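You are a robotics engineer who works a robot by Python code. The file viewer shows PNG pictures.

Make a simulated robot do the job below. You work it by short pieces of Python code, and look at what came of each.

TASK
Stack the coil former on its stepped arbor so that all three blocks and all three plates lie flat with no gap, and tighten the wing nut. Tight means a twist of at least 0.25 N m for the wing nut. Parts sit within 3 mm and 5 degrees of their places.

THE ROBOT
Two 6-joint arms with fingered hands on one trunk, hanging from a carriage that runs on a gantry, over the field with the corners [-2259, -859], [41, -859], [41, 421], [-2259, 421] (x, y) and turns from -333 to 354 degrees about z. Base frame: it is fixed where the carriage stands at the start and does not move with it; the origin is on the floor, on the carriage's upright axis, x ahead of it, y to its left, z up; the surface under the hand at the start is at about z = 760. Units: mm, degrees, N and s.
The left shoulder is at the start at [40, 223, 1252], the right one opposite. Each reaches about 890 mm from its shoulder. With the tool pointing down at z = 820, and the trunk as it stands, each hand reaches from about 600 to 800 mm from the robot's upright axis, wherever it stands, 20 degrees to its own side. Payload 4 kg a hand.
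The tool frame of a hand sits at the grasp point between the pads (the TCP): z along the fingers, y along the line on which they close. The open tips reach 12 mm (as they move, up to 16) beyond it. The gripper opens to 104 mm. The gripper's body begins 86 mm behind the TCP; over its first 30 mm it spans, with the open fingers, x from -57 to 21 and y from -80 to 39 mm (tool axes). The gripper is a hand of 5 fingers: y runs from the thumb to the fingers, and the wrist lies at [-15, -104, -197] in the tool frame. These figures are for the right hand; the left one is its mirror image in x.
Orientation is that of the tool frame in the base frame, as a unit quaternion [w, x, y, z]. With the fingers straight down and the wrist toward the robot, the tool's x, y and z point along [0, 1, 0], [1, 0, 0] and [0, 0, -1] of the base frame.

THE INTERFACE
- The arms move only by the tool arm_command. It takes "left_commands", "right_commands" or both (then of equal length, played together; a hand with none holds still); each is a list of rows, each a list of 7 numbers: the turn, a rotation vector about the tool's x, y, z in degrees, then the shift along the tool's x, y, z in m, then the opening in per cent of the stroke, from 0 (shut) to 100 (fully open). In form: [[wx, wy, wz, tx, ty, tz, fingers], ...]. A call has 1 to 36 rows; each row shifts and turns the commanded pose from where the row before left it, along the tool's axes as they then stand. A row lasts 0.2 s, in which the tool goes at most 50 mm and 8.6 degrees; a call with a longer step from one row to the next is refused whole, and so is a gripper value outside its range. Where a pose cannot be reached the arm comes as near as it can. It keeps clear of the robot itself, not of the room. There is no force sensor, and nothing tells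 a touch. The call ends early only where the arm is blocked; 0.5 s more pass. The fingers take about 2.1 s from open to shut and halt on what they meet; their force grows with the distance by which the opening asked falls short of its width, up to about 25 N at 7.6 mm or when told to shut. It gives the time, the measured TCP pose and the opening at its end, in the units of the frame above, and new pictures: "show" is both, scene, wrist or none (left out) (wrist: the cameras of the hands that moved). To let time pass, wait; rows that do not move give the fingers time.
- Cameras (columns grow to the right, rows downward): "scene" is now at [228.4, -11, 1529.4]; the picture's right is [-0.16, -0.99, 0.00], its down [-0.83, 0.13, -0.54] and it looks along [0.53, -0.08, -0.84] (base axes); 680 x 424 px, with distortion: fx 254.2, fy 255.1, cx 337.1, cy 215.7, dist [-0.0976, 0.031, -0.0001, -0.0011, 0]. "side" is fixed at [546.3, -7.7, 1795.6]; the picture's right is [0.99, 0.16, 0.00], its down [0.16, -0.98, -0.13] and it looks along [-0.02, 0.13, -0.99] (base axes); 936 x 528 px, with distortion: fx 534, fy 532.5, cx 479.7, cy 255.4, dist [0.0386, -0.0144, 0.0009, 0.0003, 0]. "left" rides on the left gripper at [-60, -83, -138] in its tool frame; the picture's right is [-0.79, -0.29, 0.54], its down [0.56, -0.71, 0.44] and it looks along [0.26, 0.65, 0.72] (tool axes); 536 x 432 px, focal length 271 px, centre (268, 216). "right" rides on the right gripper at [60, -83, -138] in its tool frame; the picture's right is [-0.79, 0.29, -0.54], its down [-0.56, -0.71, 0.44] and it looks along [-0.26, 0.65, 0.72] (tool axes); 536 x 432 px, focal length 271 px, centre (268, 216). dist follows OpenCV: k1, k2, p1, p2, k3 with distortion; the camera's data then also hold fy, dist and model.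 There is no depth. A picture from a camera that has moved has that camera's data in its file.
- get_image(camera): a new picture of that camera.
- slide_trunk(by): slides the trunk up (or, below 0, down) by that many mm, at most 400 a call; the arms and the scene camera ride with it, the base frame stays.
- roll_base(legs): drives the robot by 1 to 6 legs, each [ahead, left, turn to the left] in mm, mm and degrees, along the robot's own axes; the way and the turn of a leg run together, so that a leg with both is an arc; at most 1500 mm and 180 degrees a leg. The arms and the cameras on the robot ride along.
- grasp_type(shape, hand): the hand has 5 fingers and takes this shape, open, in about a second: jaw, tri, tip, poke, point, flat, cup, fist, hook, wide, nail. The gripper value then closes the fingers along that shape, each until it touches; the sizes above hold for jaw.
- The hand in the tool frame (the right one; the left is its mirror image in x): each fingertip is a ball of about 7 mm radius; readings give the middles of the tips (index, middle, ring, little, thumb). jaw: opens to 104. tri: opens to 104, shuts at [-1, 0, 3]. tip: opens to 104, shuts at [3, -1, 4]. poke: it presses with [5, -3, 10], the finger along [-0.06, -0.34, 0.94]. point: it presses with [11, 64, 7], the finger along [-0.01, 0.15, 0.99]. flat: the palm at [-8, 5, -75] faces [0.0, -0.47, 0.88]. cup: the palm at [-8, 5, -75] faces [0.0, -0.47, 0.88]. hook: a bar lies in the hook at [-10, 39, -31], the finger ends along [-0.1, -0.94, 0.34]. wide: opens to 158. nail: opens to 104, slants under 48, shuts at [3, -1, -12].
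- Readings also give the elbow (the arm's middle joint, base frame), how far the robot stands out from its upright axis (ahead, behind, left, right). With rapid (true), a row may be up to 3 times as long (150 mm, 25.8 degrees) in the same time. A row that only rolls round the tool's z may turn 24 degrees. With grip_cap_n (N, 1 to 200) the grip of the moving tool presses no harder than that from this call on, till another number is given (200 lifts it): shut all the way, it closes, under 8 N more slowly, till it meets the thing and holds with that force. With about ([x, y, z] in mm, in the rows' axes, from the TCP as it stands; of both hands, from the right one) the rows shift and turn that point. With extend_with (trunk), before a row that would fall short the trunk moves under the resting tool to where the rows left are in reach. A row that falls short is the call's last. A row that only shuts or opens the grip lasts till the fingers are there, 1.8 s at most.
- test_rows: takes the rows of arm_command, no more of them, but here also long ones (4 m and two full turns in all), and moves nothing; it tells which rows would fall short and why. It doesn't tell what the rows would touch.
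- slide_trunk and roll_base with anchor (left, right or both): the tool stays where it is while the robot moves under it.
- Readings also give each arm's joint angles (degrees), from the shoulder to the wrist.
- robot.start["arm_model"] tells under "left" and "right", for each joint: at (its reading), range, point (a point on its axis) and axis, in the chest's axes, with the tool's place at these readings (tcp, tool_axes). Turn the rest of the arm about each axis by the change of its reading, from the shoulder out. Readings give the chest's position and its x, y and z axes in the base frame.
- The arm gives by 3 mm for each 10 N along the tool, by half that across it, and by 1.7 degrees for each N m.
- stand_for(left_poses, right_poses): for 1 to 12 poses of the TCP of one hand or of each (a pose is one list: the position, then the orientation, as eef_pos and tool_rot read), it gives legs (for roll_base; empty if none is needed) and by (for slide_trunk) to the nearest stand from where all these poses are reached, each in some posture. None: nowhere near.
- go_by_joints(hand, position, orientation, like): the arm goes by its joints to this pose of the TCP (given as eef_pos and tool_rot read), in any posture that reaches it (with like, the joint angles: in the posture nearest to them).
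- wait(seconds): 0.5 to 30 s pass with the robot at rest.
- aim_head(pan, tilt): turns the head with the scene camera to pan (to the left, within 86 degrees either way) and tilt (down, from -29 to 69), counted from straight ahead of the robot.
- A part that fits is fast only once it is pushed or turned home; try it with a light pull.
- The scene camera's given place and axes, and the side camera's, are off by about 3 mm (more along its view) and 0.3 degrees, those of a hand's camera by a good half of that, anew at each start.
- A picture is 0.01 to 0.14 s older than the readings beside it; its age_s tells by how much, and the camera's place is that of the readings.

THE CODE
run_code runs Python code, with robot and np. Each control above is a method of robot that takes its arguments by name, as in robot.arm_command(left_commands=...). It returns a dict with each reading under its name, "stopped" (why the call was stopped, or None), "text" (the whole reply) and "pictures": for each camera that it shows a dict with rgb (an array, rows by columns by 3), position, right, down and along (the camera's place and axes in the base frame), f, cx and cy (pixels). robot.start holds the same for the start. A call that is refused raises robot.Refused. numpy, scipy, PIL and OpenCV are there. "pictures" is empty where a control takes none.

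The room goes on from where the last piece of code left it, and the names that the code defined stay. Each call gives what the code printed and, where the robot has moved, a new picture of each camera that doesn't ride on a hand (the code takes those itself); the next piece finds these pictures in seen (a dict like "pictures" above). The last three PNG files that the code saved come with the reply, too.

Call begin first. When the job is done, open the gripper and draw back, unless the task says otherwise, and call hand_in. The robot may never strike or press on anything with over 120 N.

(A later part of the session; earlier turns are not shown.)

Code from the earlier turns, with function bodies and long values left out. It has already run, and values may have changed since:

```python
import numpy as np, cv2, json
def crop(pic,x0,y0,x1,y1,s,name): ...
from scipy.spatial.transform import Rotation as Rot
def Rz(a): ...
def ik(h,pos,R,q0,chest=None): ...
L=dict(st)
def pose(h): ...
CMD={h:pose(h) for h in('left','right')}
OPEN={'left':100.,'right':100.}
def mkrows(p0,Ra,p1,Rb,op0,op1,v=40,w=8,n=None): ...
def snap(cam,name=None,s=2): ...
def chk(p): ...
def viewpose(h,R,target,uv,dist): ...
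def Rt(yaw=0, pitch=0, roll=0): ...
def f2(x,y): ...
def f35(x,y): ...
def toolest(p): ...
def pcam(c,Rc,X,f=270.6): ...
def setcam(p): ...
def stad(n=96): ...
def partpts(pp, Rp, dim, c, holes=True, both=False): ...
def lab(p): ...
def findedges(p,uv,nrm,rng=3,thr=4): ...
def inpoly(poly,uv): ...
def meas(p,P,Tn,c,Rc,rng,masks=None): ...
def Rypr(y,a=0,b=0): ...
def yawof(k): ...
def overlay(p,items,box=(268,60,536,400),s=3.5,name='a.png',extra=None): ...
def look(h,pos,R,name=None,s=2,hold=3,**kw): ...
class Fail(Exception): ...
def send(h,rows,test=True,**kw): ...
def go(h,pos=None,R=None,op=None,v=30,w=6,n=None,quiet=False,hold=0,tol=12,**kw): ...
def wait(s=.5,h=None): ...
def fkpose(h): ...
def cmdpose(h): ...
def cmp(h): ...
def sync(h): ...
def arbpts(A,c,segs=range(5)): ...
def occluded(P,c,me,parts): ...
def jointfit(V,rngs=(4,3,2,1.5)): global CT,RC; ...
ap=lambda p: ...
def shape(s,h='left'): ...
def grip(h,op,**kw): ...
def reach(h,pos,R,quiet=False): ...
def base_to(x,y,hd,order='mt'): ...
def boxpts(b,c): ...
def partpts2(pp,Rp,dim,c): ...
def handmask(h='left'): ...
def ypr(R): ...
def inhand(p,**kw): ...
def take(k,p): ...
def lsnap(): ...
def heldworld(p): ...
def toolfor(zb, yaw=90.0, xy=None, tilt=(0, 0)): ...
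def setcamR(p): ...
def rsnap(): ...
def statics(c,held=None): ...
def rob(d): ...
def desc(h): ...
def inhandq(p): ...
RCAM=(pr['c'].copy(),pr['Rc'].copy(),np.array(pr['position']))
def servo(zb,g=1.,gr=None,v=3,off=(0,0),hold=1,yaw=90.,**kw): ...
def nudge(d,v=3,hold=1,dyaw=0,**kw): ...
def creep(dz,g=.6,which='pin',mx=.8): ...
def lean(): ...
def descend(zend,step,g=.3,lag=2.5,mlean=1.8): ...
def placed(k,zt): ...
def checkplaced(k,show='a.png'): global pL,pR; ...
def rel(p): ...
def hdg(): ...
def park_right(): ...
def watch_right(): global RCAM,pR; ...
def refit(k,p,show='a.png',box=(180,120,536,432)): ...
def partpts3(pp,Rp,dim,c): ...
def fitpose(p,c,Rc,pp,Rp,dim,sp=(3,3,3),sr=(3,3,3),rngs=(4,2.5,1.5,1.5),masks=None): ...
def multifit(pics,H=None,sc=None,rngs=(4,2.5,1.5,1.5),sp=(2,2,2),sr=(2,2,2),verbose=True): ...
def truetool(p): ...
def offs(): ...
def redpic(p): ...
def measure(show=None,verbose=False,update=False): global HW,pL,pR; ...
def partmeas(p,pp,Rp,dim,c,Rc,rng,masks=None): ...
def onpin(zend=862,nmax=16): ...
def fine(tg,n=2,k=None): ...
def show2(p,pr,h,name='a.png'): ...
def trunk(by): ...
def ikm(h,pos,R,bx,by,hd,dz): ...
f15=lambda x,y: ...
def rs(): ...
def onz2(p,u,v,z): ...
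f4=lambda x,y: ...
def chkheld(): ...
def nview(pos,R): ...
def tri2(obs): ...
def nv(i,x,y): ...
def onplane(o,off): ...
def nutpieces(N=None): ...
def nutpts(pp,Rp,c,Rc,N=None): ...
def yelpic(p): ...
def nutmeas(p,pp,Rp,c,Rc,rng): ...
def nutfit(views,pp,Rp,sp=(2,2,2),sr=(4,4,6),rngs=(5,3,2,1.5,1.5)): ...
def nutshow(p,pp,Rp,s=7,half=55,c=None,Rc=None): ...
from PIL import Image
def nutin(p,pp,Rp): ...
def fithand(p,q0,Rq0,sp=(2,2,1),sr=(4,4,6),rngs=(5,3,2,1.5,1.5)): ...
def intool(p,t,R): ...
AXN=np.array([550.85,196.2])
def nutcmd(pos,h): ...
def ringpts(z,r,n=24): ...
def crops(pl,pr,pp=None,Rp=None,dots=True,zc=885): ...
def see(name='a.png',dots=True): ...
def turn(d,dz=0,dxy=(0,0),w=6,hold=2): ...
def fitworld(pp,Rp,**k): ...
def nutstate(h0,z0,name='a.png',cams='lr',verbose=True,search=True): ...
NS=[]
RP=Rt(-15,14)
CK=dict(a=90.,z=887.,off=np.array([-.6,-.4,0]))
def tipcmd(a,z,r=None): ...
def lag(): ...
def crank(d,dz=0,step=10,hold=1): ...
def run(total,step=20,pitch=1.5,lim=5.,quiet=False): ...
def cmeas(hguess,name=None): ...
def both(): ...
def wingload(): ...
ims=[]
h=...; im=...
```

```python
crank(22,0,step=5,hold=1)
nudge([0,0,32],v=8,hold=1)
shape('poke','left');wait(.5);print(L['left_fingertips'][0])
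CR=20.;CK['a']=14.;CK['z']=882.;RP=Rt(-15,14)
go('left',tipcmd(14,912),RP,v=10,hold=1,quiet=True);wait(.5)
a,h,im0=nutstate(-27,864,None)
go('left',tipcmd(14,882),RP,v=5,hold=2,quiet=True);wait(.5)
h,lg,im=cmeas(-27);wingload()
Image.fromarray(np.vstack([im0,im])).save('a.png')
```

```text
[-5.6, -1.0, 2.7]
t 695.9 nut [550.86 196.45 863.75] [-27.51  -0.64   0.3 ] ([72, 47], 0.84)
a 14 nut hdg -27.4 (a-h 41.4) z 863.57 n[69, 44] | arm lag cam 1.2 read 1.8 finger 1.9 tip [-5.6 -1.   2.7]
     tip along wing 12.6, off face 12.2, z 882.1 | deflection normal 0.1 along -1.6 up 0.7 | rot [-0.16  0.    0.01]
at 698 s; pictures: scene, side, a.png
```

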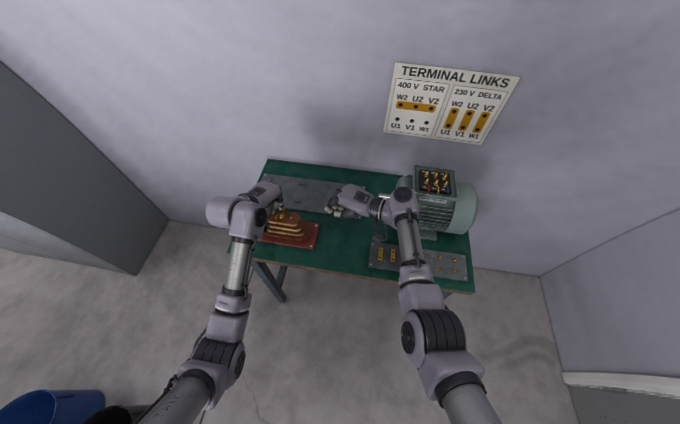

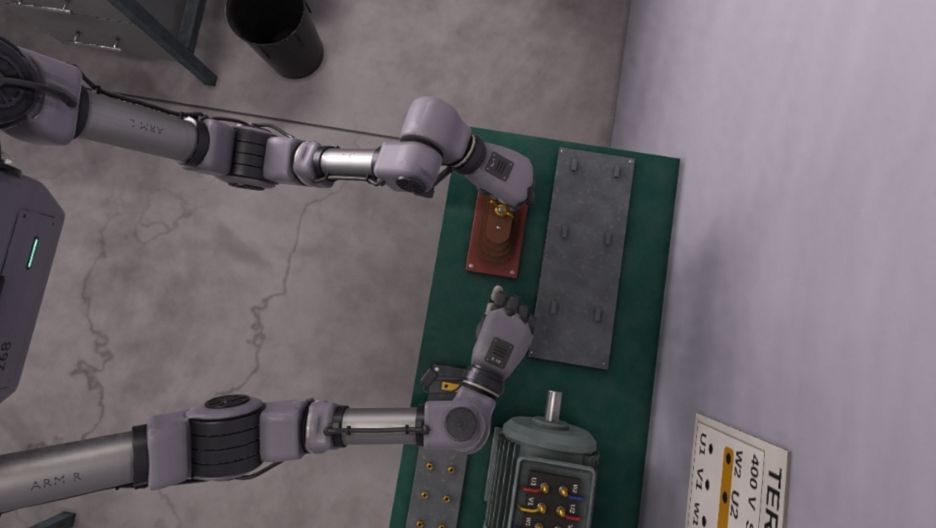

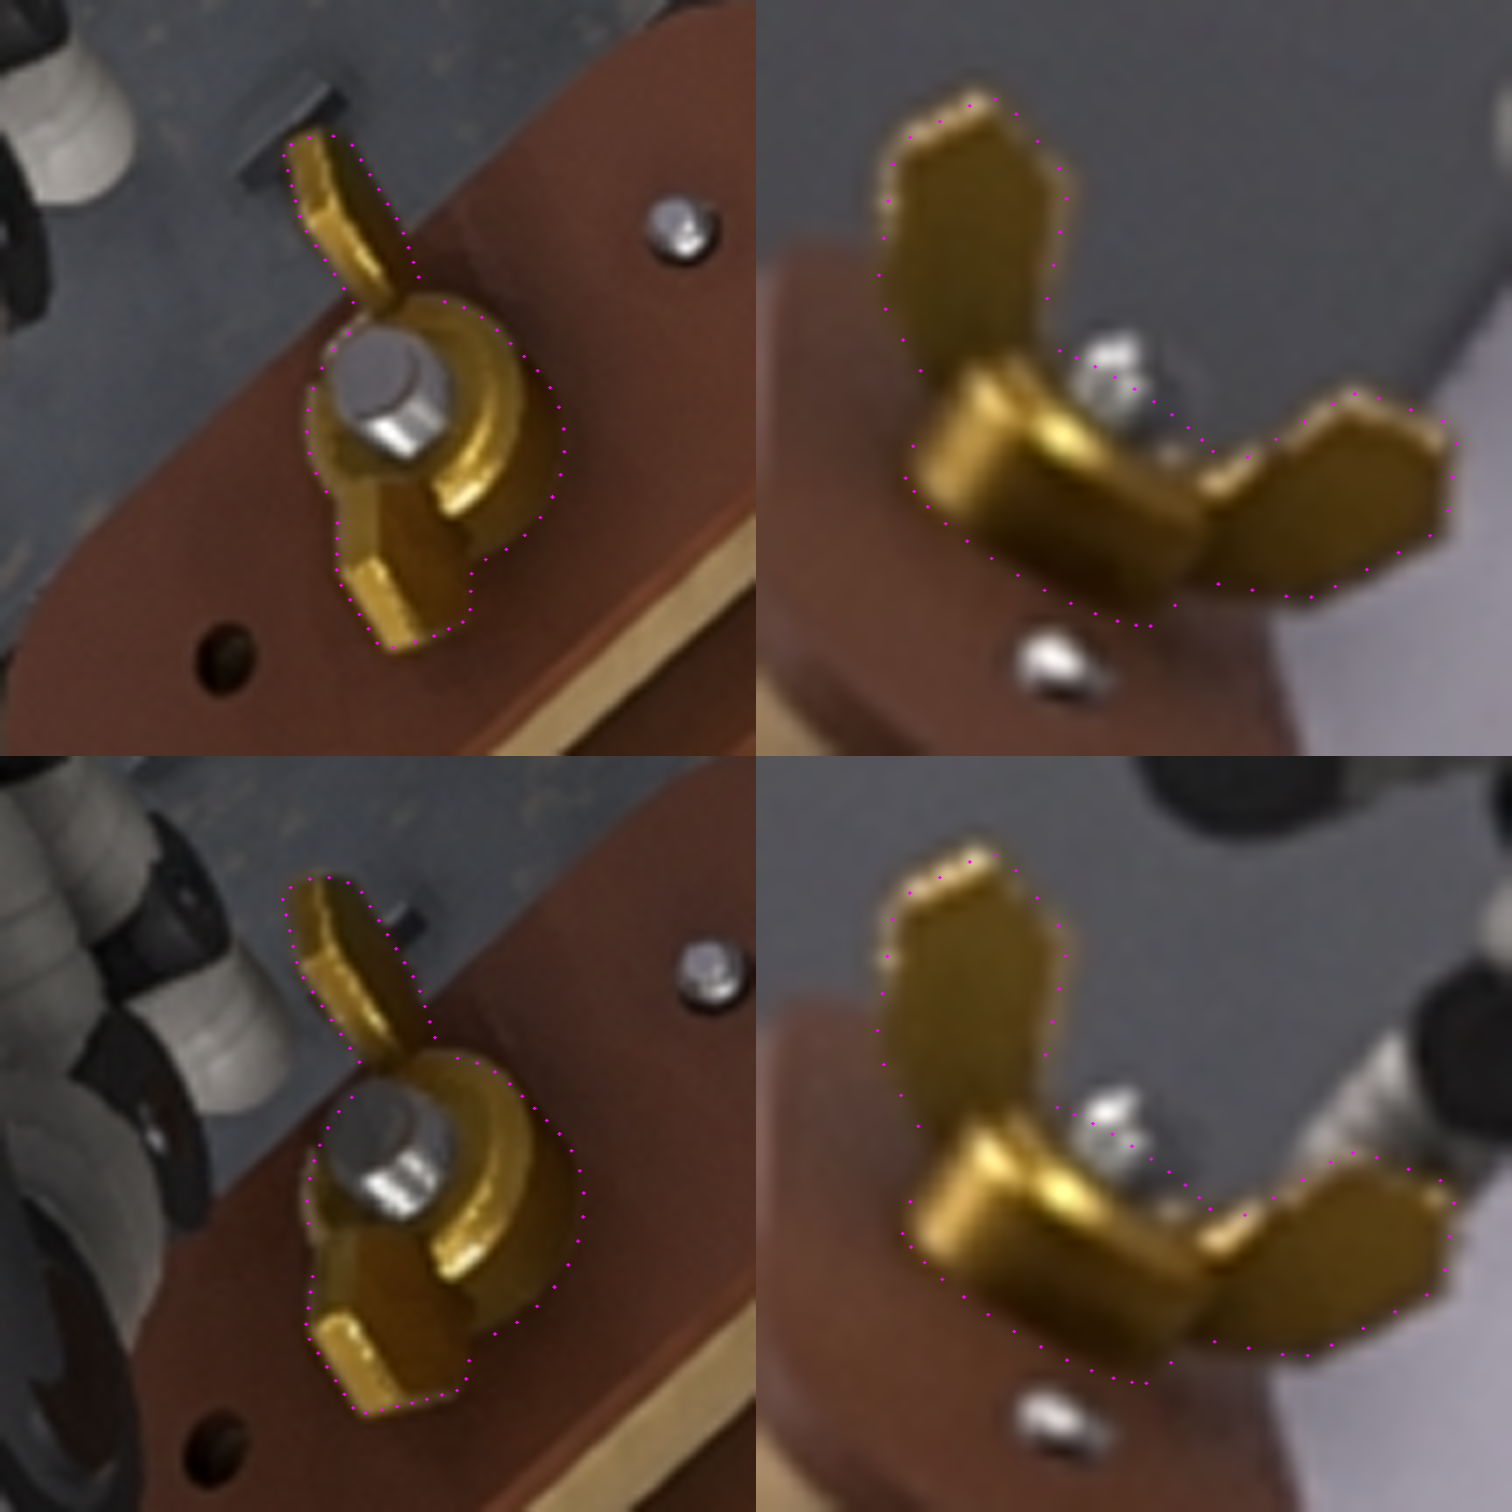

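```python
def crank2(d,dz=0,step=2.5,hold=2,rot=1.):
    global RP
    n=int(max(1,np.ceil(abs(d)/step)));rows=[];pa,Ra=CMD['left'];R_0=RP.copy()
    for i in range(1,n+1):
        RP=Rz(rot*d*i/n)@R_0
        pb=tipcmd(CK['a']+d*i/n,CK['z']+dz*i/n);rows+=mkrows(pa,Ra,pb,RP,OPEN['left'],OPEN['left'],n=1);pa,Ra=pb,RP
    send('left',rows+[[0,0,0,0,0,0,float(OPEN['left'])]]*hold);CMD['left']=(pa,RP);CK['a']+=d;CK['z']+=dz
CR=21.5
crank2(-7,-1,rot=0);wait(.5);h,lg,im=cmeas(-27);wingload()
crank2(-6,0,rot=0);wait(.5);h,lg,im=cmeas(-27);wingload()
for i in range(12):
    crank2(-5,rot=(0 if i<2 else 1));wait(.5)
    h,lg,im=cmeas(h-4);dn,al=wingload()
    if dn>4.3 or al>22.5 or al<13: break
Image.fromarray(im).save('a.png')
```

```text
a 7 nut hdg -27.3 (a-h 34.3) z 863.61 n[72, 44] | arm lag cam 0.8 read 1.6 finger 1.6 tip [-5.6 -1.   2.7]
     tip along wing 15.7, off face 11.0, z 880.8 | deflection normal 0.0 along -1.3 up 0.3 | rot [-0.16 -0.02  0.01]
a 1 nut hdg -27.2 (a-h 28.2) z 863.58 n[72, 45] | arm lag cam 0.9 read 2.0 finger 1.2 tip [-5.6 -1.   2.7]
     tip along wing 16.2, off face 8.9, z 880.9 | deflection normal -0.1 along -2.0 up 0.4 | rot [-0.17 -0.01  0.01]
a -4 nut hdg -27.4 (a-h 23.4) z 863.41 n[68, 44] | arm lag cam 0.9 read 2.1 finger 1.8 tip [-4.5  0.2  3.1]
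     tip along wing 17.6, off face 8.6, z 880.0 | deflection normal -0.1 along -2.4 up -0.4 | rot [-0.16 -0.03  0.01]
a -9 nut hdg -27.5 (a-h 18.5) z 863.31 n[70, 46] | arm lag cam 1.8 read 2.8 finger 1.7 tip [-4.4  0.2  2.7]
     tip along wing 18.6, off face 8.3, z 880.5 | deflection normal 1.2 along -2.0 up -0.2 | rot [-0.11 -0.03  0.02]
a -14 nut hdg -28.3 (a-h 14.3) z 863.09 n[67, 46] | arm lag cam 3.0 read 4.1 finger 1.7 tip [-4.4  0.2  2.7]
     tip along wing 18.3, off face 7.9, z 880.6 | deflection normal 2.4 along -2.7 up -0.1 | rot [ 0.23 -0.04 -0.16]
a -19 nut hdg -33.8 (a-h 14.8) z 863.07 n[56, 40] | arm lag cam 2.7 read 3.4 finger 1.7 tip [-4.4  0.2  2.7]
     tip along wing 18.8, off face 8.0, z 880.9 | deflection normal 2.2 along -2.2 up 0.2 | rot [ 0.17 -0.22  0.22]
a -24 nut hdg -38.7 (a-h 14.7) z 863.18 n[58, 41] | arm lag cam 2.6 read 2.7 finger 1.7 tip [-4.4  0.2  2.7]
     tip along wing 18.7, off face 7.8, z 880.6 | deflection normal 2.0 along -2.3 up -0.1 | rot [-0.   -0.47  0.37]
a -29 nut hdg -42.6 (a-h 13.6) z 863.07 n[59, 40] | arm lag cam 3.0 read 4.3 finger 1.4 tip [-4.6  1.   3. ]
     tip along wing 19.1, off face 7.6, z 881.0 | deflection normal 2.4 along -2.8 up 0.4 | rot [ 0.22 -0.17  0.19]
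a -34 nut hdg -47.9 (a-h 13.9) z 863.10 n[63, 35] | arm lag cam 2.7 read 5.4 finger 1.4 tip [-4.8 -0.2  2.5]
     tip along wing 17.9, off face 7.0, z 881.1 | deflection normal 2.1 along -2.7 up 0.3 | rot [-0.08 -0.47  0.18]
a -39 nut hdg -52.1 (a-h 13.1) z 863.34 n[64, 35] | arm lag cam 2.8 read 2.9 finger 1.4 tip [-4.8 -0.2  2.5]
     tip along wing 18.6, off face 7.0, z 881.2 | deflection normal 2.4 along -2.1 up 0.4 | rot [ 0.23 -0.32  0.23]
a -44 nut hdg -55.7 (a-h 11.7) z 863.60 n[66, 25] | arm lag cam 2.5 read 2.3 finger 1.4 tip [-5.1 -3.9  1.4]
     tip along wing 17.6, off face 6.1, z 881.5 | deflection normal 2.7 along 0.6 up 0.5 | rot [ 0.14 -0.36  0.32]
a -49 nut hdg -59.0 (a-h 10.0) z 863.56 n[62, 33] | arm lag cam 2.8 read 3.0 finger 1.6 tip [-5.3 -7.3 -0.7]
     tip along wing 11.1, off face 4.9, z 882.7 | deflection normal 2.4 along -2.3 up 0.5 | rot [ 0.   -0.18  0.26]
at 717 s; pictures: scene, side, a.png
```

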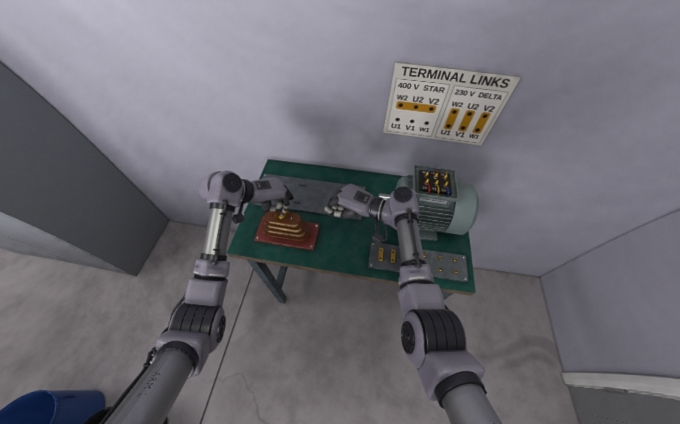

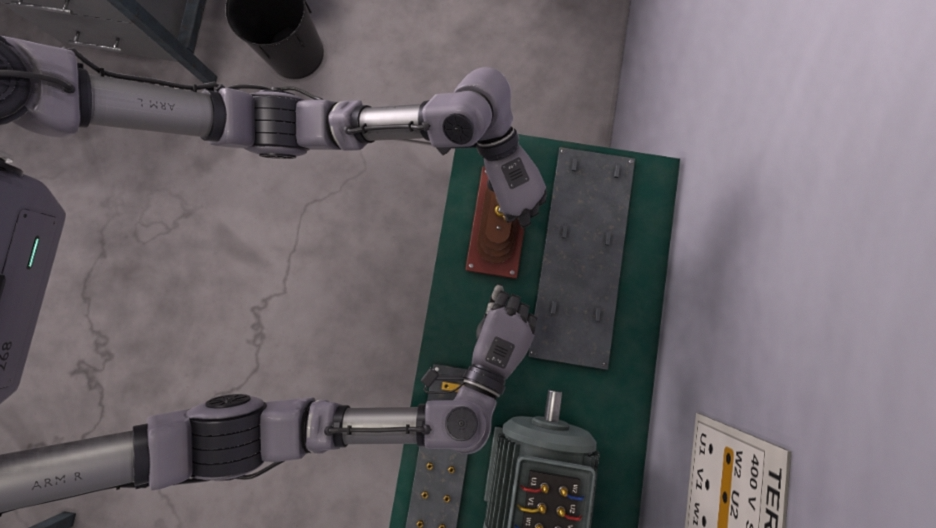

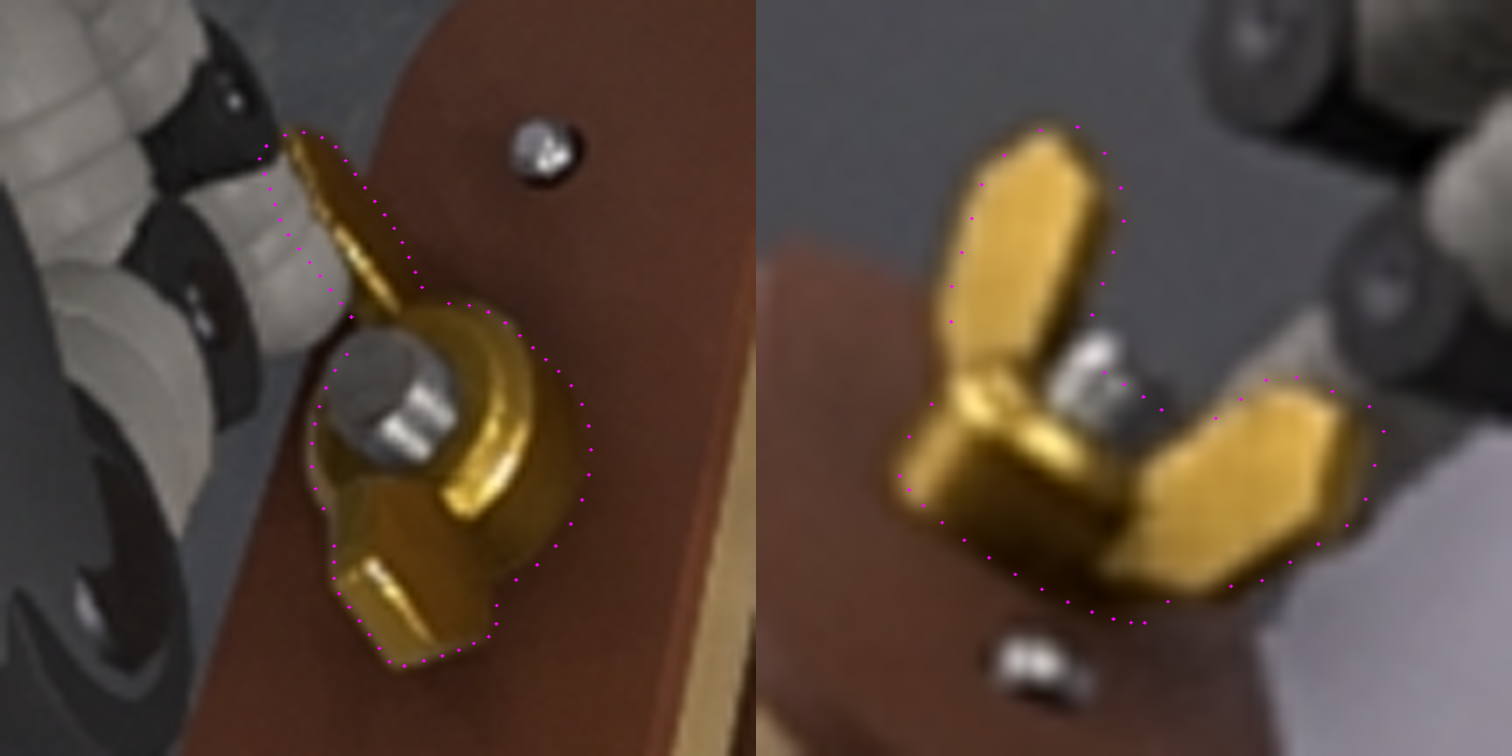

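```python
for d in (5,5,5,5):
    crank2(d,rot=0);wait(.5)
    h,lg,im=cmeas(-60);wingload()
print(L['chest position'],L['robot x, y, heading'])
pl,pr=NS[-1][3:5]
crop(pl,0,0,536,432,2,'b.png');crop(pr,0,0,536,432,2,'c.png')
pr2=rsnap();pr2['c'],pr2['Rc']=RCAM[0].copy(),RCAM[1].copy()
multifit([pr2],None,sc=[(1.5,.25)],rngs=(4,3,2,1.5))
```

```text
a -44 nut hdg -59.1 (a-h 15.1) z 863.47 n[60, 35] | arm lag cam 0.9 read 0.8 finger 2.5 tip [-5.3 -7.3 -0.7]
     tip along wing 11.7, off face 4.9, z 881.9 | deflection normal 0.6 along -1.2 up -0.3 | rot [-0.06 -0.06  0.22]
a -39 nut hdg -59.1 (a-h 20.1) z 863.50 n[71, 36] | arm lag cam -0.1 read 0.4 finger 2.6 tip [-4.4 -1.6  1.4]
     tip along wing 16.7, off face 6.8, z 880.8 | deflection normal -0.7 along -1.6 up -0.8 | rot [-0.08 -0.06  0.23]
a -34 nut hdg -59.2 (a-h 25.2) z 863.56 n[78, 36] | arm lag cam 0.4 read 0.6 finger 2.8 tip [-4.7 -2.5  3.1]
     tip along wing 16.1, off face 8.8, z 878.8 | deflection normal -0.1 along -1.0 up -0.9 | rot [-0.07 -0.    0.22]
a -29 nut hdg -59.2 (a-h 30.2) z 863.65 n[73, 36] | arm lag cam -0.9 read -1.7 finger 3.1 tip [-4.7 -2.5  3.1]
     tip along wing 16.5, off face 9.6, z 878.8 | deflection normal -0.9 along 0.2 up -0.8 | rot [-0.02  0.    0.25]
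[-71.0, -62.0, 1250.9] [-72.5, -62.7, -0.0]
  cams [[0.49, -0.48, 0.29, 0.04, 0.06, 0.08]] n [(437, 0)] rms 0.83
at 723 s; pictures: scene, side, b.png, c.png
```

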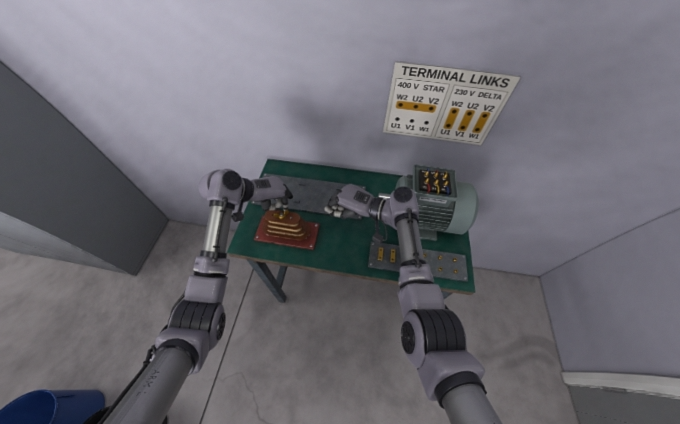

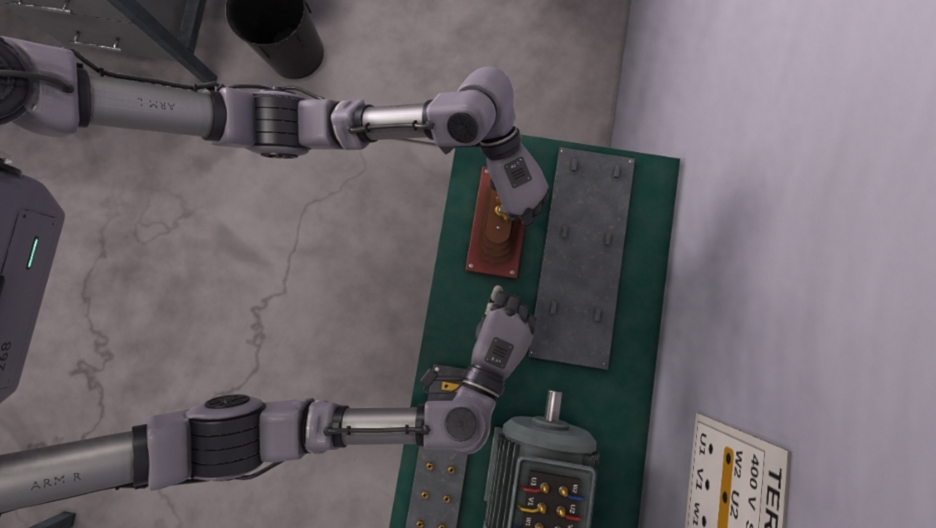

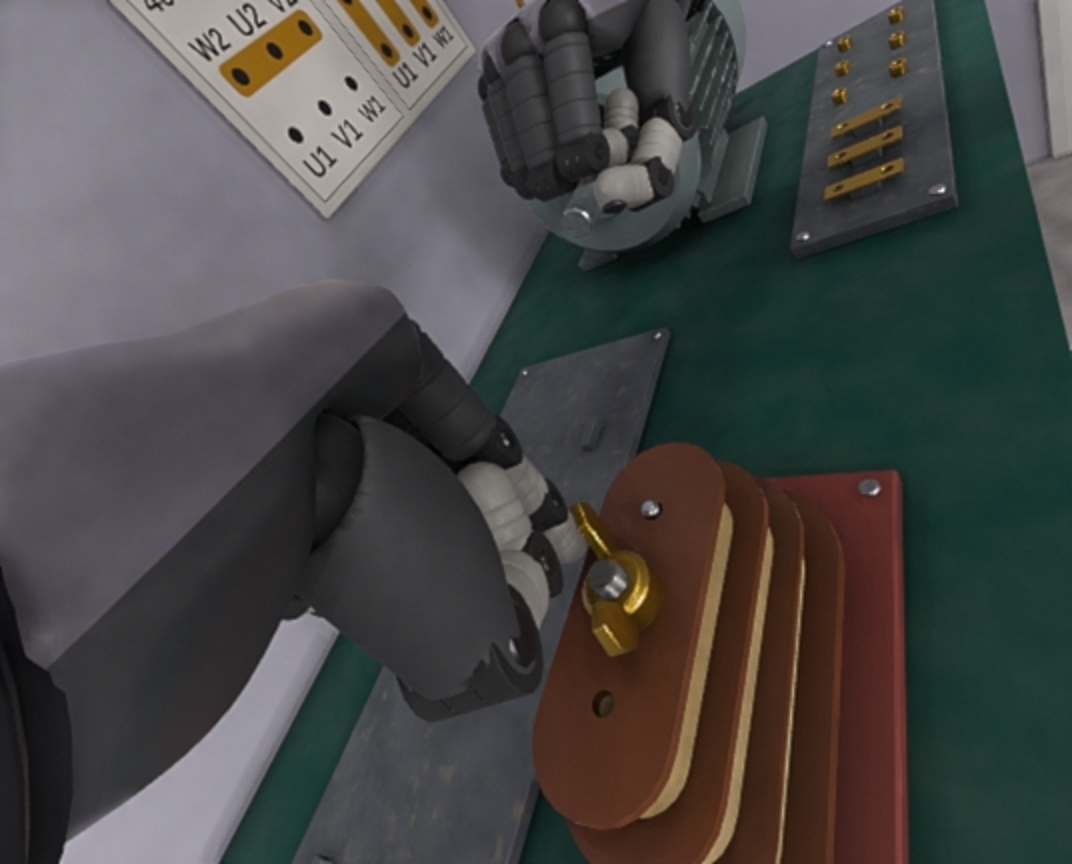

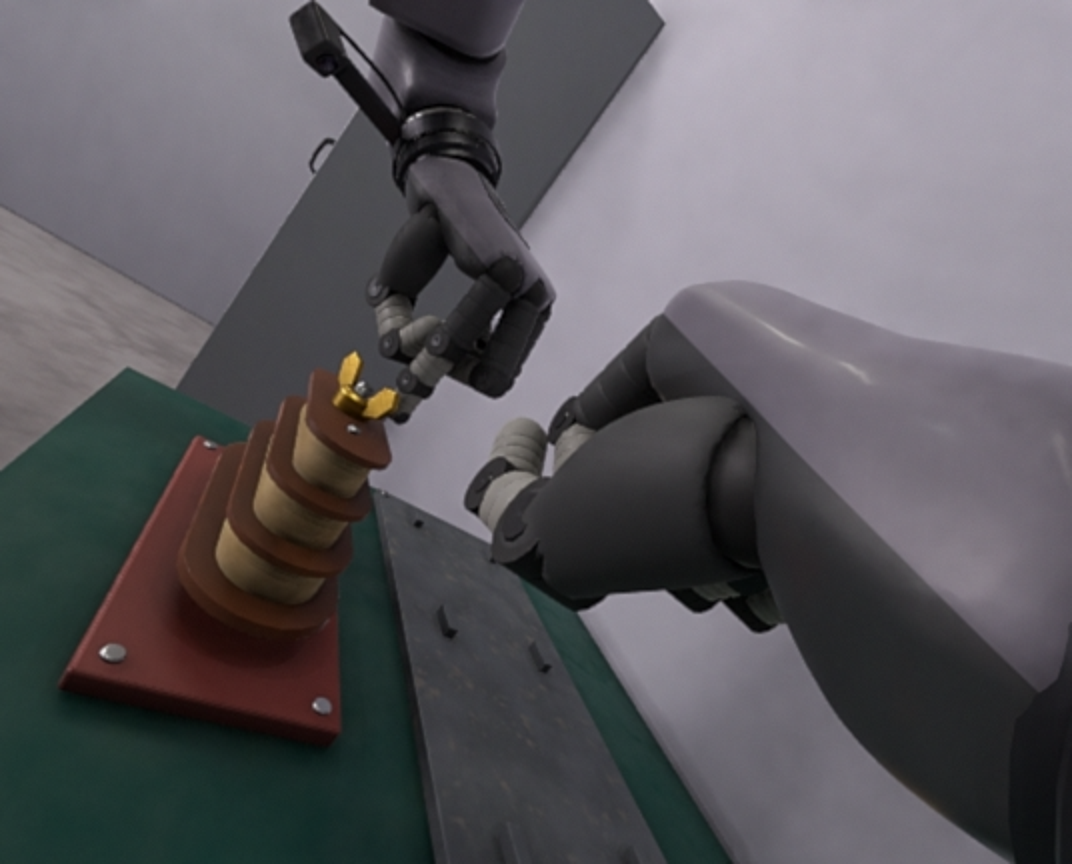

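```python
crank2(6,rot=0,hold=1)
nudge([0,0,25],v=8,hold=1)
shape('poke','left');wait(.5);print(L['left_fingertips'][0])
RP=Rt(-56,14);CR=21.5;CK['a']=-22.;CK['z']=881.
go('left',tipcmd(-22,905),RP,v=8,quiet=True);go('left',tipcmd(-22,881),RP,v=5,hold=2,quiet=True);wait(.5)
def rshift():
    pr=NS[-1][4];q=dict(pr);q['c'],q['Rc']=RCAM[0].copy(),RCAM[1].copy();q.pop('c0',None);q.pop('Rc0',None)
    multifit([q],None,sc=[(1.5,.25)],rngs=(3,2,1.5),verbose=False)
    X=np.array([*AXN,880.]);Xc=q['c']+q['Rc']@(RCAM[1].T@(X-RCAM[0]));print('     right-camera drift at the nut',Xc-X)
h,lg,im=cmeas(-59);wingload();rshift()
crank2(-8,rot=0);wait(.5);h,lg,im=cmeas(-59);wingload()
for i in range(12):
    crank2(-5,rot=(0 if i<3 else .7));wait(.5)
    h,lg,im=cmeas(h-4);dn,al=wingload();rshift()
    if dn>4.6 or al>22.5 or al<13: break
Image.fromarray(im).save('a.png')
```

```text
[-4.7, -2.5, 3.1]
a -22 nut hdg -59.4 (a-h 37.4) z 863.67 n[78, 34] | arm lag cam 1.1 read 2.0 finger 3.6 tip [-4.7 -2.5  3.1]
     tip along wing 12.2, off face 12.2, z 878.9 | deflection normal -0.6 along -2.6 up -0.8 | rot [-0.03 -0.03  0.21]
     right-camera drift at the nut [-0.01 -0.36  0.44]
a -30 nut hdg -59.3 (a-h 29.3) z 863.56 n[75, 36] | arm lag cam 0.0 read 0.3 finger 3.2 tip [-4.7 -2.5  3.1]
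     tip along wing 14.4, off face 9.2, z 879.0 | deflection normal -1.1 along -2.0 up -0.7 | rot [-0.03 -0.02  0.19]
a -35 nut hdg -59.1 (a-h 24.1) z 863.44 n[72, 36] | arm lag cam 0.4 read 0.9 finger 2.0 tip [-4.8 -0.4  3.1]
     tip along wing 17.1, off face 8.1, z 879.6 | deflection normal -0.5 along -2.2 up -0.7 | rot [-0.07 -0.02  0.19]
     right-camera drift at the nut [0.2  0.24 0.64]
a -40 nut hdg -59.5 (a-h 19.5) z 863.49 n[69, 35] | arm lag cam 1.0 read 2.2 finger 1.8 tip [-4.8 -0.4  3.1]
     tip along wing 18.2, off face 7.4, z 879.8 | deflection normal 0.5 along -1.8 up -0.4 | rot [-0.02 -0.06  0.22]
     right-camera drift at the nut [0.82 0.15 0.87]
a -45 nut hdg -59.7 (a-h 14.7) z 863.47 n[68, 31] | arm lag cam 2.4 read 3.8 finger 1.6 tip [-4.8 -0.4  3.1]
     tip along wing 17.9, off face 7.0, z 879.7 | deflection normal 1.8 along -2.6 up -0.5 | rot [ 0.1  -0.12  0.29]
     right-camera drift at the nut [1.15 0.66 1.14]
a -50 nut hdg -63.4 (a-h 13.4) z 863.62 n[70, 34] | arm lag cam 2.6 read 3.2 finger 1.6 tip [-4.8 -0.8  2.7]
     tip along wing 18.3, off face 6.9, z 880.0 | deflection normal 2.2 along -1.9 up -0.5 | rot [-0.11 -0.32  0.27]
     right-camera drift at the nut [1.35 0.4  1.33]
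a -55 nut hdg -66.4 (a-h 11.4) z 863.22 n[71, 22] | arm lag cam 3.2 read 3.2 finger 2.0 tip [-4.4 -1.4  3. ]
     tip along wing 18.0, off face 7.3, z 879.7 | deflection normal 2.9 along -1.8 up -0.3 | rot [ 0.13 -0.3   0.37]
     right-camera drift at the nut [1.59 0.63 1.22]
a -60 nut hdg -71.3 (a-h 11.3) z 863.33 n[74, 25] | arm lag cam 3.3 read 4.3 finger 1.3 tip [-4.9 -0.7  2.4]
     tip along wing 17.1, off face 6.6, z 880.8 | deflection normal 2.7 along -3.3 up 0.0 | rot [-0.02 -0.46  0.6 ]
     right-camera drift at the nut [1.47 0.41 1.33]
a -65 nut hdg -75.0 (a-h 10.0) z 863.08 n[74, 21] | arm lag cam 3.5 read 3.7 finger 0.7 tip [-5.5 -0.8  1.8]
     tip along wing 18.0, off face 5.9, z 881.3 | deflection normal 3.1 along -2.3 up -0.0 | rot [ 0.22 -0.42  0.23]
     right-camera drift at the nut [1.63 0.39 1.42]
a -70 nut hdg -80.0 (a-h 10.0) z 863.48 n[74, 8] | arm lag cam 3.8 read 3.6 finger 0.3 tip [-5.7  0.5  3.4]
     tip along wing 20.7, off face 6.4, z 879.8 | deflection normal 3.7 along -1.2 up -0.3 | rot [ 0.16 -0.14  0.07]
     right-camera drift at the nut [1.95 0.19 1.55]
a -75 nut hdg -84.6 (a-h 9.6) z 863.71 n[72, 13] | arm lag cam 3.8 read 4.2 finger 0.3 tip [-5.7  0.5  3.4]
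     tip along wing 20.2, off face 6.2, z 880.4 | deflection normal 3.6 along -1.8 up 0.4 | rot [ 0.25 -0.37  0.01]
     right-camera drift at the nut [2.08 0.16 1.61]
a -80 nut hdg -87.7 (a-h 7.7) z 863.32 n[73, 12] | arm lag cam 4.3 read 4.6 finger 0.2 tip [-5.7  0.5  3.4]
     tip along wing 19.6, off face 5.9, z 880.1 | deflection normal 4.0 along -2.5 up 0.0 | rot [ 0.09 -0.37  0.3 ]
     right-camera drift at the nut [ 2.3  -0.15  1.67]
a -85 nut hdg -91.5 (a-h 6.5) z 863.10 n[72, 7] | arm lag cam 4.6 read 5.2 finger 0.2 tip [-5.7  0.5  3.4]
     tip along wing 20.2, off face 5.9, z 879.8 | deflection normal 4.4 along -2.0 up -0.3 | rot [ 0.01 -0.68  0.08]
     right-camera drift at the nut [2.34 0.05 1.72]
a -90 nut hdg -97.4 (a-h 7.4) z 862.97 n[70, 3] | arm lag cam 4.2 read 4.2 finger 1.3 tip [-4.4 -1.6  3.3]
     tip along wing 19.4, off face 7.0, z 879.4 | deflection normal 4.2 along -0.4 up -0.3 | rot [-0.02 -0.61  0.15]
     right-camera drift at the nut [ 2.63 -0.35  1.78]
at 749 s; pictures: scene, side, a.png
```

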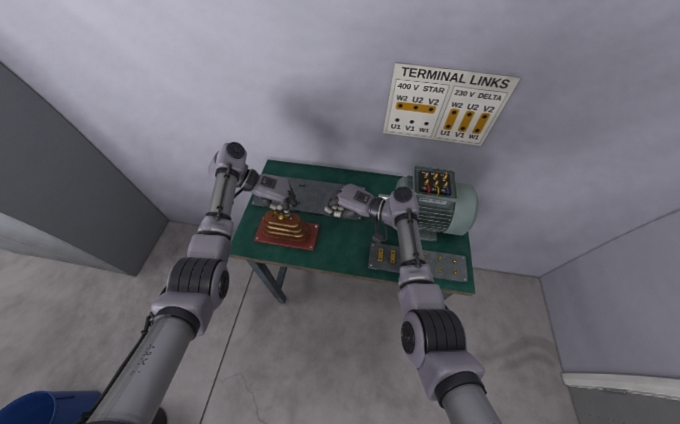

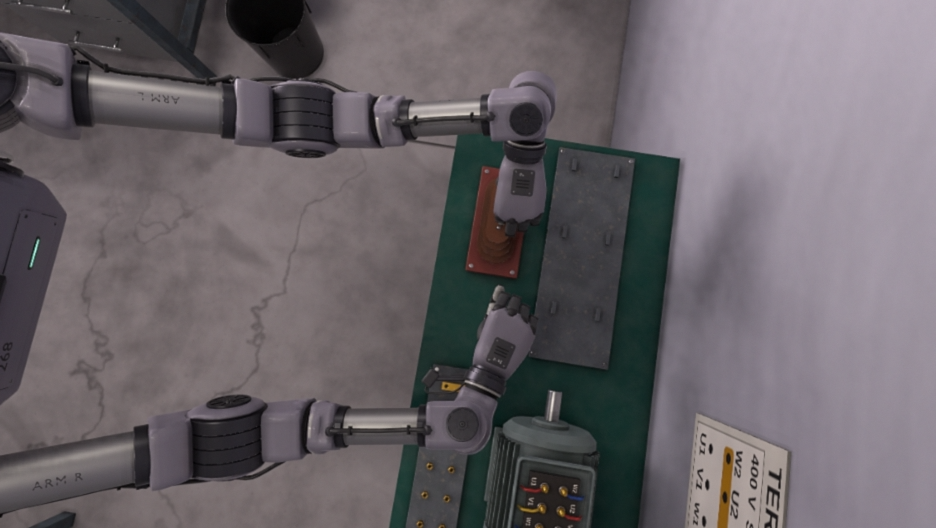

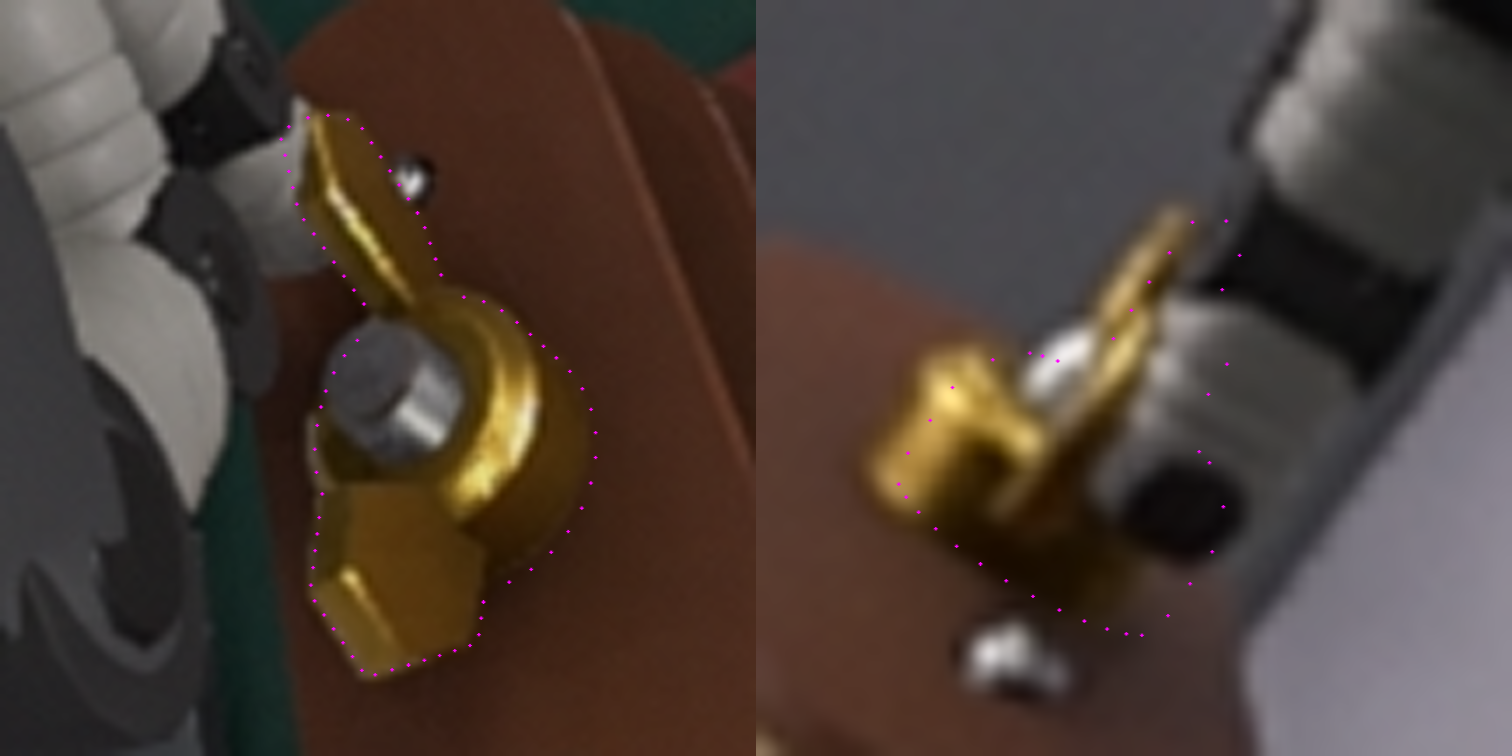

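```python
def rec(): 
    t,R=truetool(NS[-1][3]);return dict(q=np.array(L['left_joint angles']),cp=np.array(L['chest position']),ca=np.array(L['chest axes']),cmd=CMD['left'],read=pose('left'),cam=(t,R),fk=fkpose('left'))
RECS=[rec()]
for d in (6,6,6,6,6):
    crank2(d,rot=0);wait(.5)
    h,lg,im=cmeas(-97);wingload();RECS.append(rec())
rshift()
ch0=(RECS[-1]['cp'],RECS[-1]['ca'].T)
for r in RECS:
    qc=ik('left',r['cmd'][0],r['cmd'][1],r['q'],ch0)[0]
    print('dq',(r['q']-qc).round(1),'chest',r['cp'],(np.degrees(r['ca'][0,1:])).round(2),'read-cmd',r['read'][0]-r['cmd'][0],'cam-cmd',r['cam'][0]-r['cmd'][0])
nudge([0,0,45],v=8,hold=1)
for ps in (-90,-80,-70,60,70,80):
    for wing in (-97,83):
        R=Rt(ps,0);tip=np.array([AXN[0]+21*np.cos(np.radians(wing+25)),AXN[1]+21*np.sin(np.radians(wing+25)),881]);tc=tip-R@np.array([-11,63,0])
        print(ps,wing,tc.round(),[round(ikm('left',tc,R,bx,by,0,0)[1]) for bx,by in [(-71,-62),(-60,0),(-40,30),(-60,-130),(-60,-200),(-20,-20)]])
```

```text
a -84 nut hdg -97.4 (a-h 13.4) z 863.14 n[74, 15] | arm lag cam 2.5 read 3.6 finger -0.5 tip [-6.5  0.9  4.2]
     tip along wing 20.8, off face 5.5, z 879.2 | deflection normal 2.2 along -1.7 up -0.2 | rot [ 0.04 -0.46  0.04]
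a -78 nut hdg -97.0 (a-h 19.0) z 863.21 n[71, 18] | arm lag cam 0.2 read 1.2 finger -0.3 tip [-6.2  2.3  4.2]
     tip along wing 22.0, off face 5.6, z 877.7 | deflection normal -0.2 along -1.1 up -2.1 | rot [-0.15 -0.17  0.01]
a -72 nut hdg -96.9 (a-h 24.9) z 863.45 n[69, 19] | arm lag cam -0.4 read -1.1 finger 2.0 tip [-4.6 -0.5  3.4]
     tip along wing 18.0, off face 8.0, z 877.0 | deflection normal -1.0 along -1.1 up -2.9 | rot [-0.09 -0.18 -0.  ]
a -66 nut hdg -96.9 (a-h 30.9) z 863.36 n[77, 20] | arm lag cam 0.7 read 0.9 finger 1.6 tip [-5.1 -0.2  3.5]
     tip along wing 17.3, off face 10.6, z 876.8 | deflection normal 0.1 along -1.3 up -3.0 | rot [-0.13 -0.17  0.01]
a -60 nut hdg -97.1 (a-h 37.1) z 863.41 n[77, 20] | arm lag cam -0.5 read 0.8 finger 1.8 tip [-5.1 -0.2  3.5]
     tip along wing 16.9, off face 11.6, z 876.9 | deflection normal -0.9 along -0.3 up -2.9 | rot [-0.13 -0.21 -0.01]
     right-camera drift at the nut [ 0.02 -0.47  0.55]
dq [ 0.1  0.   0.   0.1  0.1  0.2 -0.3] chest [ -69.5  -62.8 1250.3] [-0.34  0.11] read-cmd [4.18 1.22 3.2 ] cam-cmd [4.53 0.8  1.69]
dq [ 0.1  0.2  0.  -0.   0.1 -0.1 -0.3] chest [ -70.3  -62.5 1250.3] [-0.34  0.06] read-cmd [3.44 2.1  3.9 ] cam-cmd [2.66 2.29 1.76]
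dq [ 0.1  0.3  0.   0.   0.2 -0.2 -0.2] chest [ -71.6  -62.4 1250.4] [-0.34  0.01] read-cmd [0.71 2.45 1.3 ] cam-cmd [ 0.23  2.04 -0.06]
dq [-0.2  0.2  0.   0.3  0.3 -0.2 -0.2] chest [ -71.6  -62.4 1250.4] [-0.34  0.01] read-cmd [-1.76  1.87 -0.  ] cam-cmd [-0.54  2.16 -0.92]
dq [ 0.5  0.2  0.  -1.  -0.   0.1 -0.8] chest [ -71.8  -62.2 1250.4] [-0.34  0.  ] read-cmd [ 0.24  1.56 -0.6 ] cam-cmd [ 0.54  2.14 -1.04]
dq [-0.2  0.1  0.   0.4  0.2 -0.2 -0.1] chest [ -71.8  -62.2 1250.4] [-0.34  0.  ] read-cmd [ 0.33  0.94 -0.9 ] cam-cmd [-0.54  1.3  -0.94]
-90 -97 [568. 239. 881.] [-4, 11, 8, -8, -27, 5]
-90 83 [555. 279. 881.] [-6, 9, 6, -11, -33, 4]
-80 -97 [557. 240. 881.] [14, 12, 10, 14, -11, 8]
-80 83 [544. 280. 881.] [13, 11, 9, 14, -17, 8]
-70 -97 [546. 239. 881.] [16, 15, 13, 16, 15, 12]
-70 83 [533. 279. 881.] [16, 14, 12, 16, -1, 13]
60 -97 [516. 127. 881.] [-10, -41, -68, 0, 14, -44]
60 83 [503. 167. 881.] [-6, -20, -48, 6, 21, -22]
70 -97 [525. 121. 881.] [-6, -39, -67, 2, 15, -43]
70 83 [512. 161. 881.] [-3, -19, -47, 7, 20, -22]
80 -97 [536. 116. 881.] [-1, -33, -61, 6, 16, -38]
80 83 [523. 156. 881.] [1, -14, -42, 10, 17, -17]
at 759 s; pictures: scene, side
```

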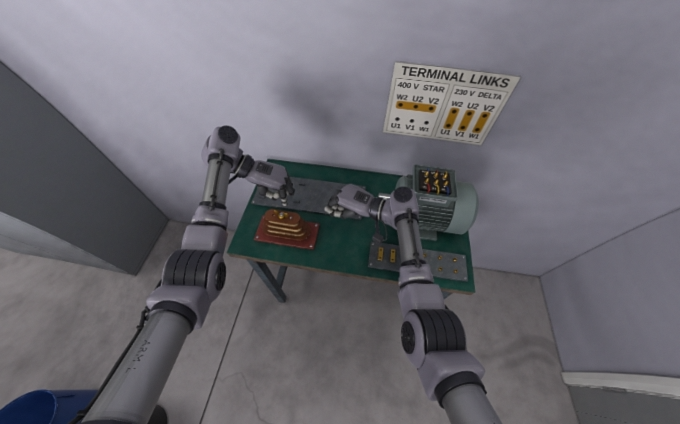

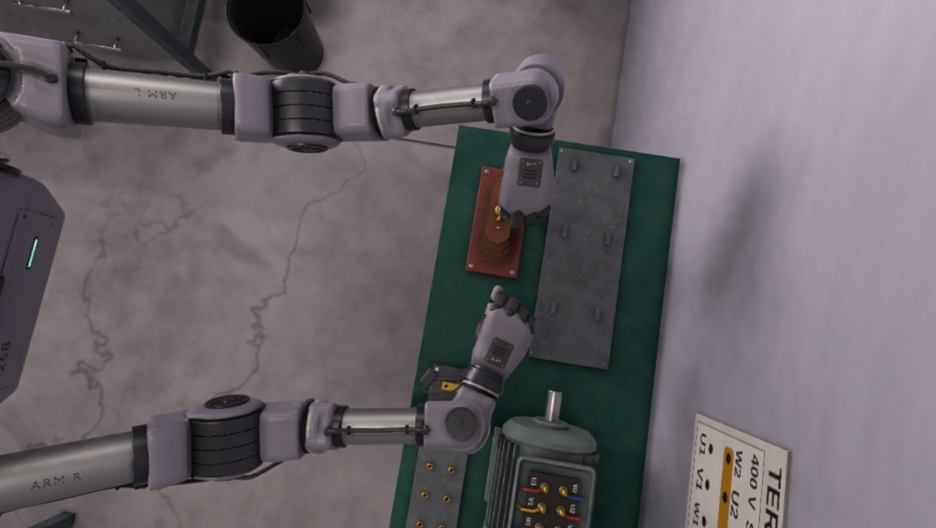

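```python
go('left',[557,240,945],Rt(-78,0),v=12,w=5,quiet=True)
shape('point','left');wait(.8,'left');print(L['left_fingertips'])
TIP=np.array(L['left_fingertips'][0]);TIP0=TIP.copy()
RP=Rt(-78,0);CR=21.;CK['a']=-55.;CK['z']=881.5;CK['off']=np.array([-.3,-1.2,0.])
go('left',tipcmd(-55,910),RP,v=8,hold=2,quiet=True);wait(.5)
h,lg,im=cmeas(-97);wingload()
pl,pr=NS[-1][3:5]
crop(pl,0,0,536,432,2,'b.png');crop(pr,100,60,340,300,4,'c.png')
```

```text
left t 763.5 pos [558.4 243.1 945.9] err [1.4 3.1 0.9] roterr [-0.1, -0.13, -0.07] open 0.0 q [52.8, 15.8, 0.0, 61.6, 49.6, -107.4, -71.3] chest z 1250.4
[[-11.3, 58.2, 2.3], [10.3, -6.8, -56.9], [26.2, -10.0, -62.3], [42.5, -11.6, -67.0], [-17.7, 31.3, -27.1]]
a -55 nut hdg -96.9 (a-h 41.9) z 864.14 n[64, 27] | arm lag cam -0.7 read -0.9 finger 0.0 tip [-11.3  58.2   2.3]
     tip along wing 16.0, off face 13.5, z 911.6 | deflection normal -0.6 along 0.4 up 1.5 | rot [-0.09 -0.21  0.03]
at 766 s; pictures: scene, side, b.png, c.png
```

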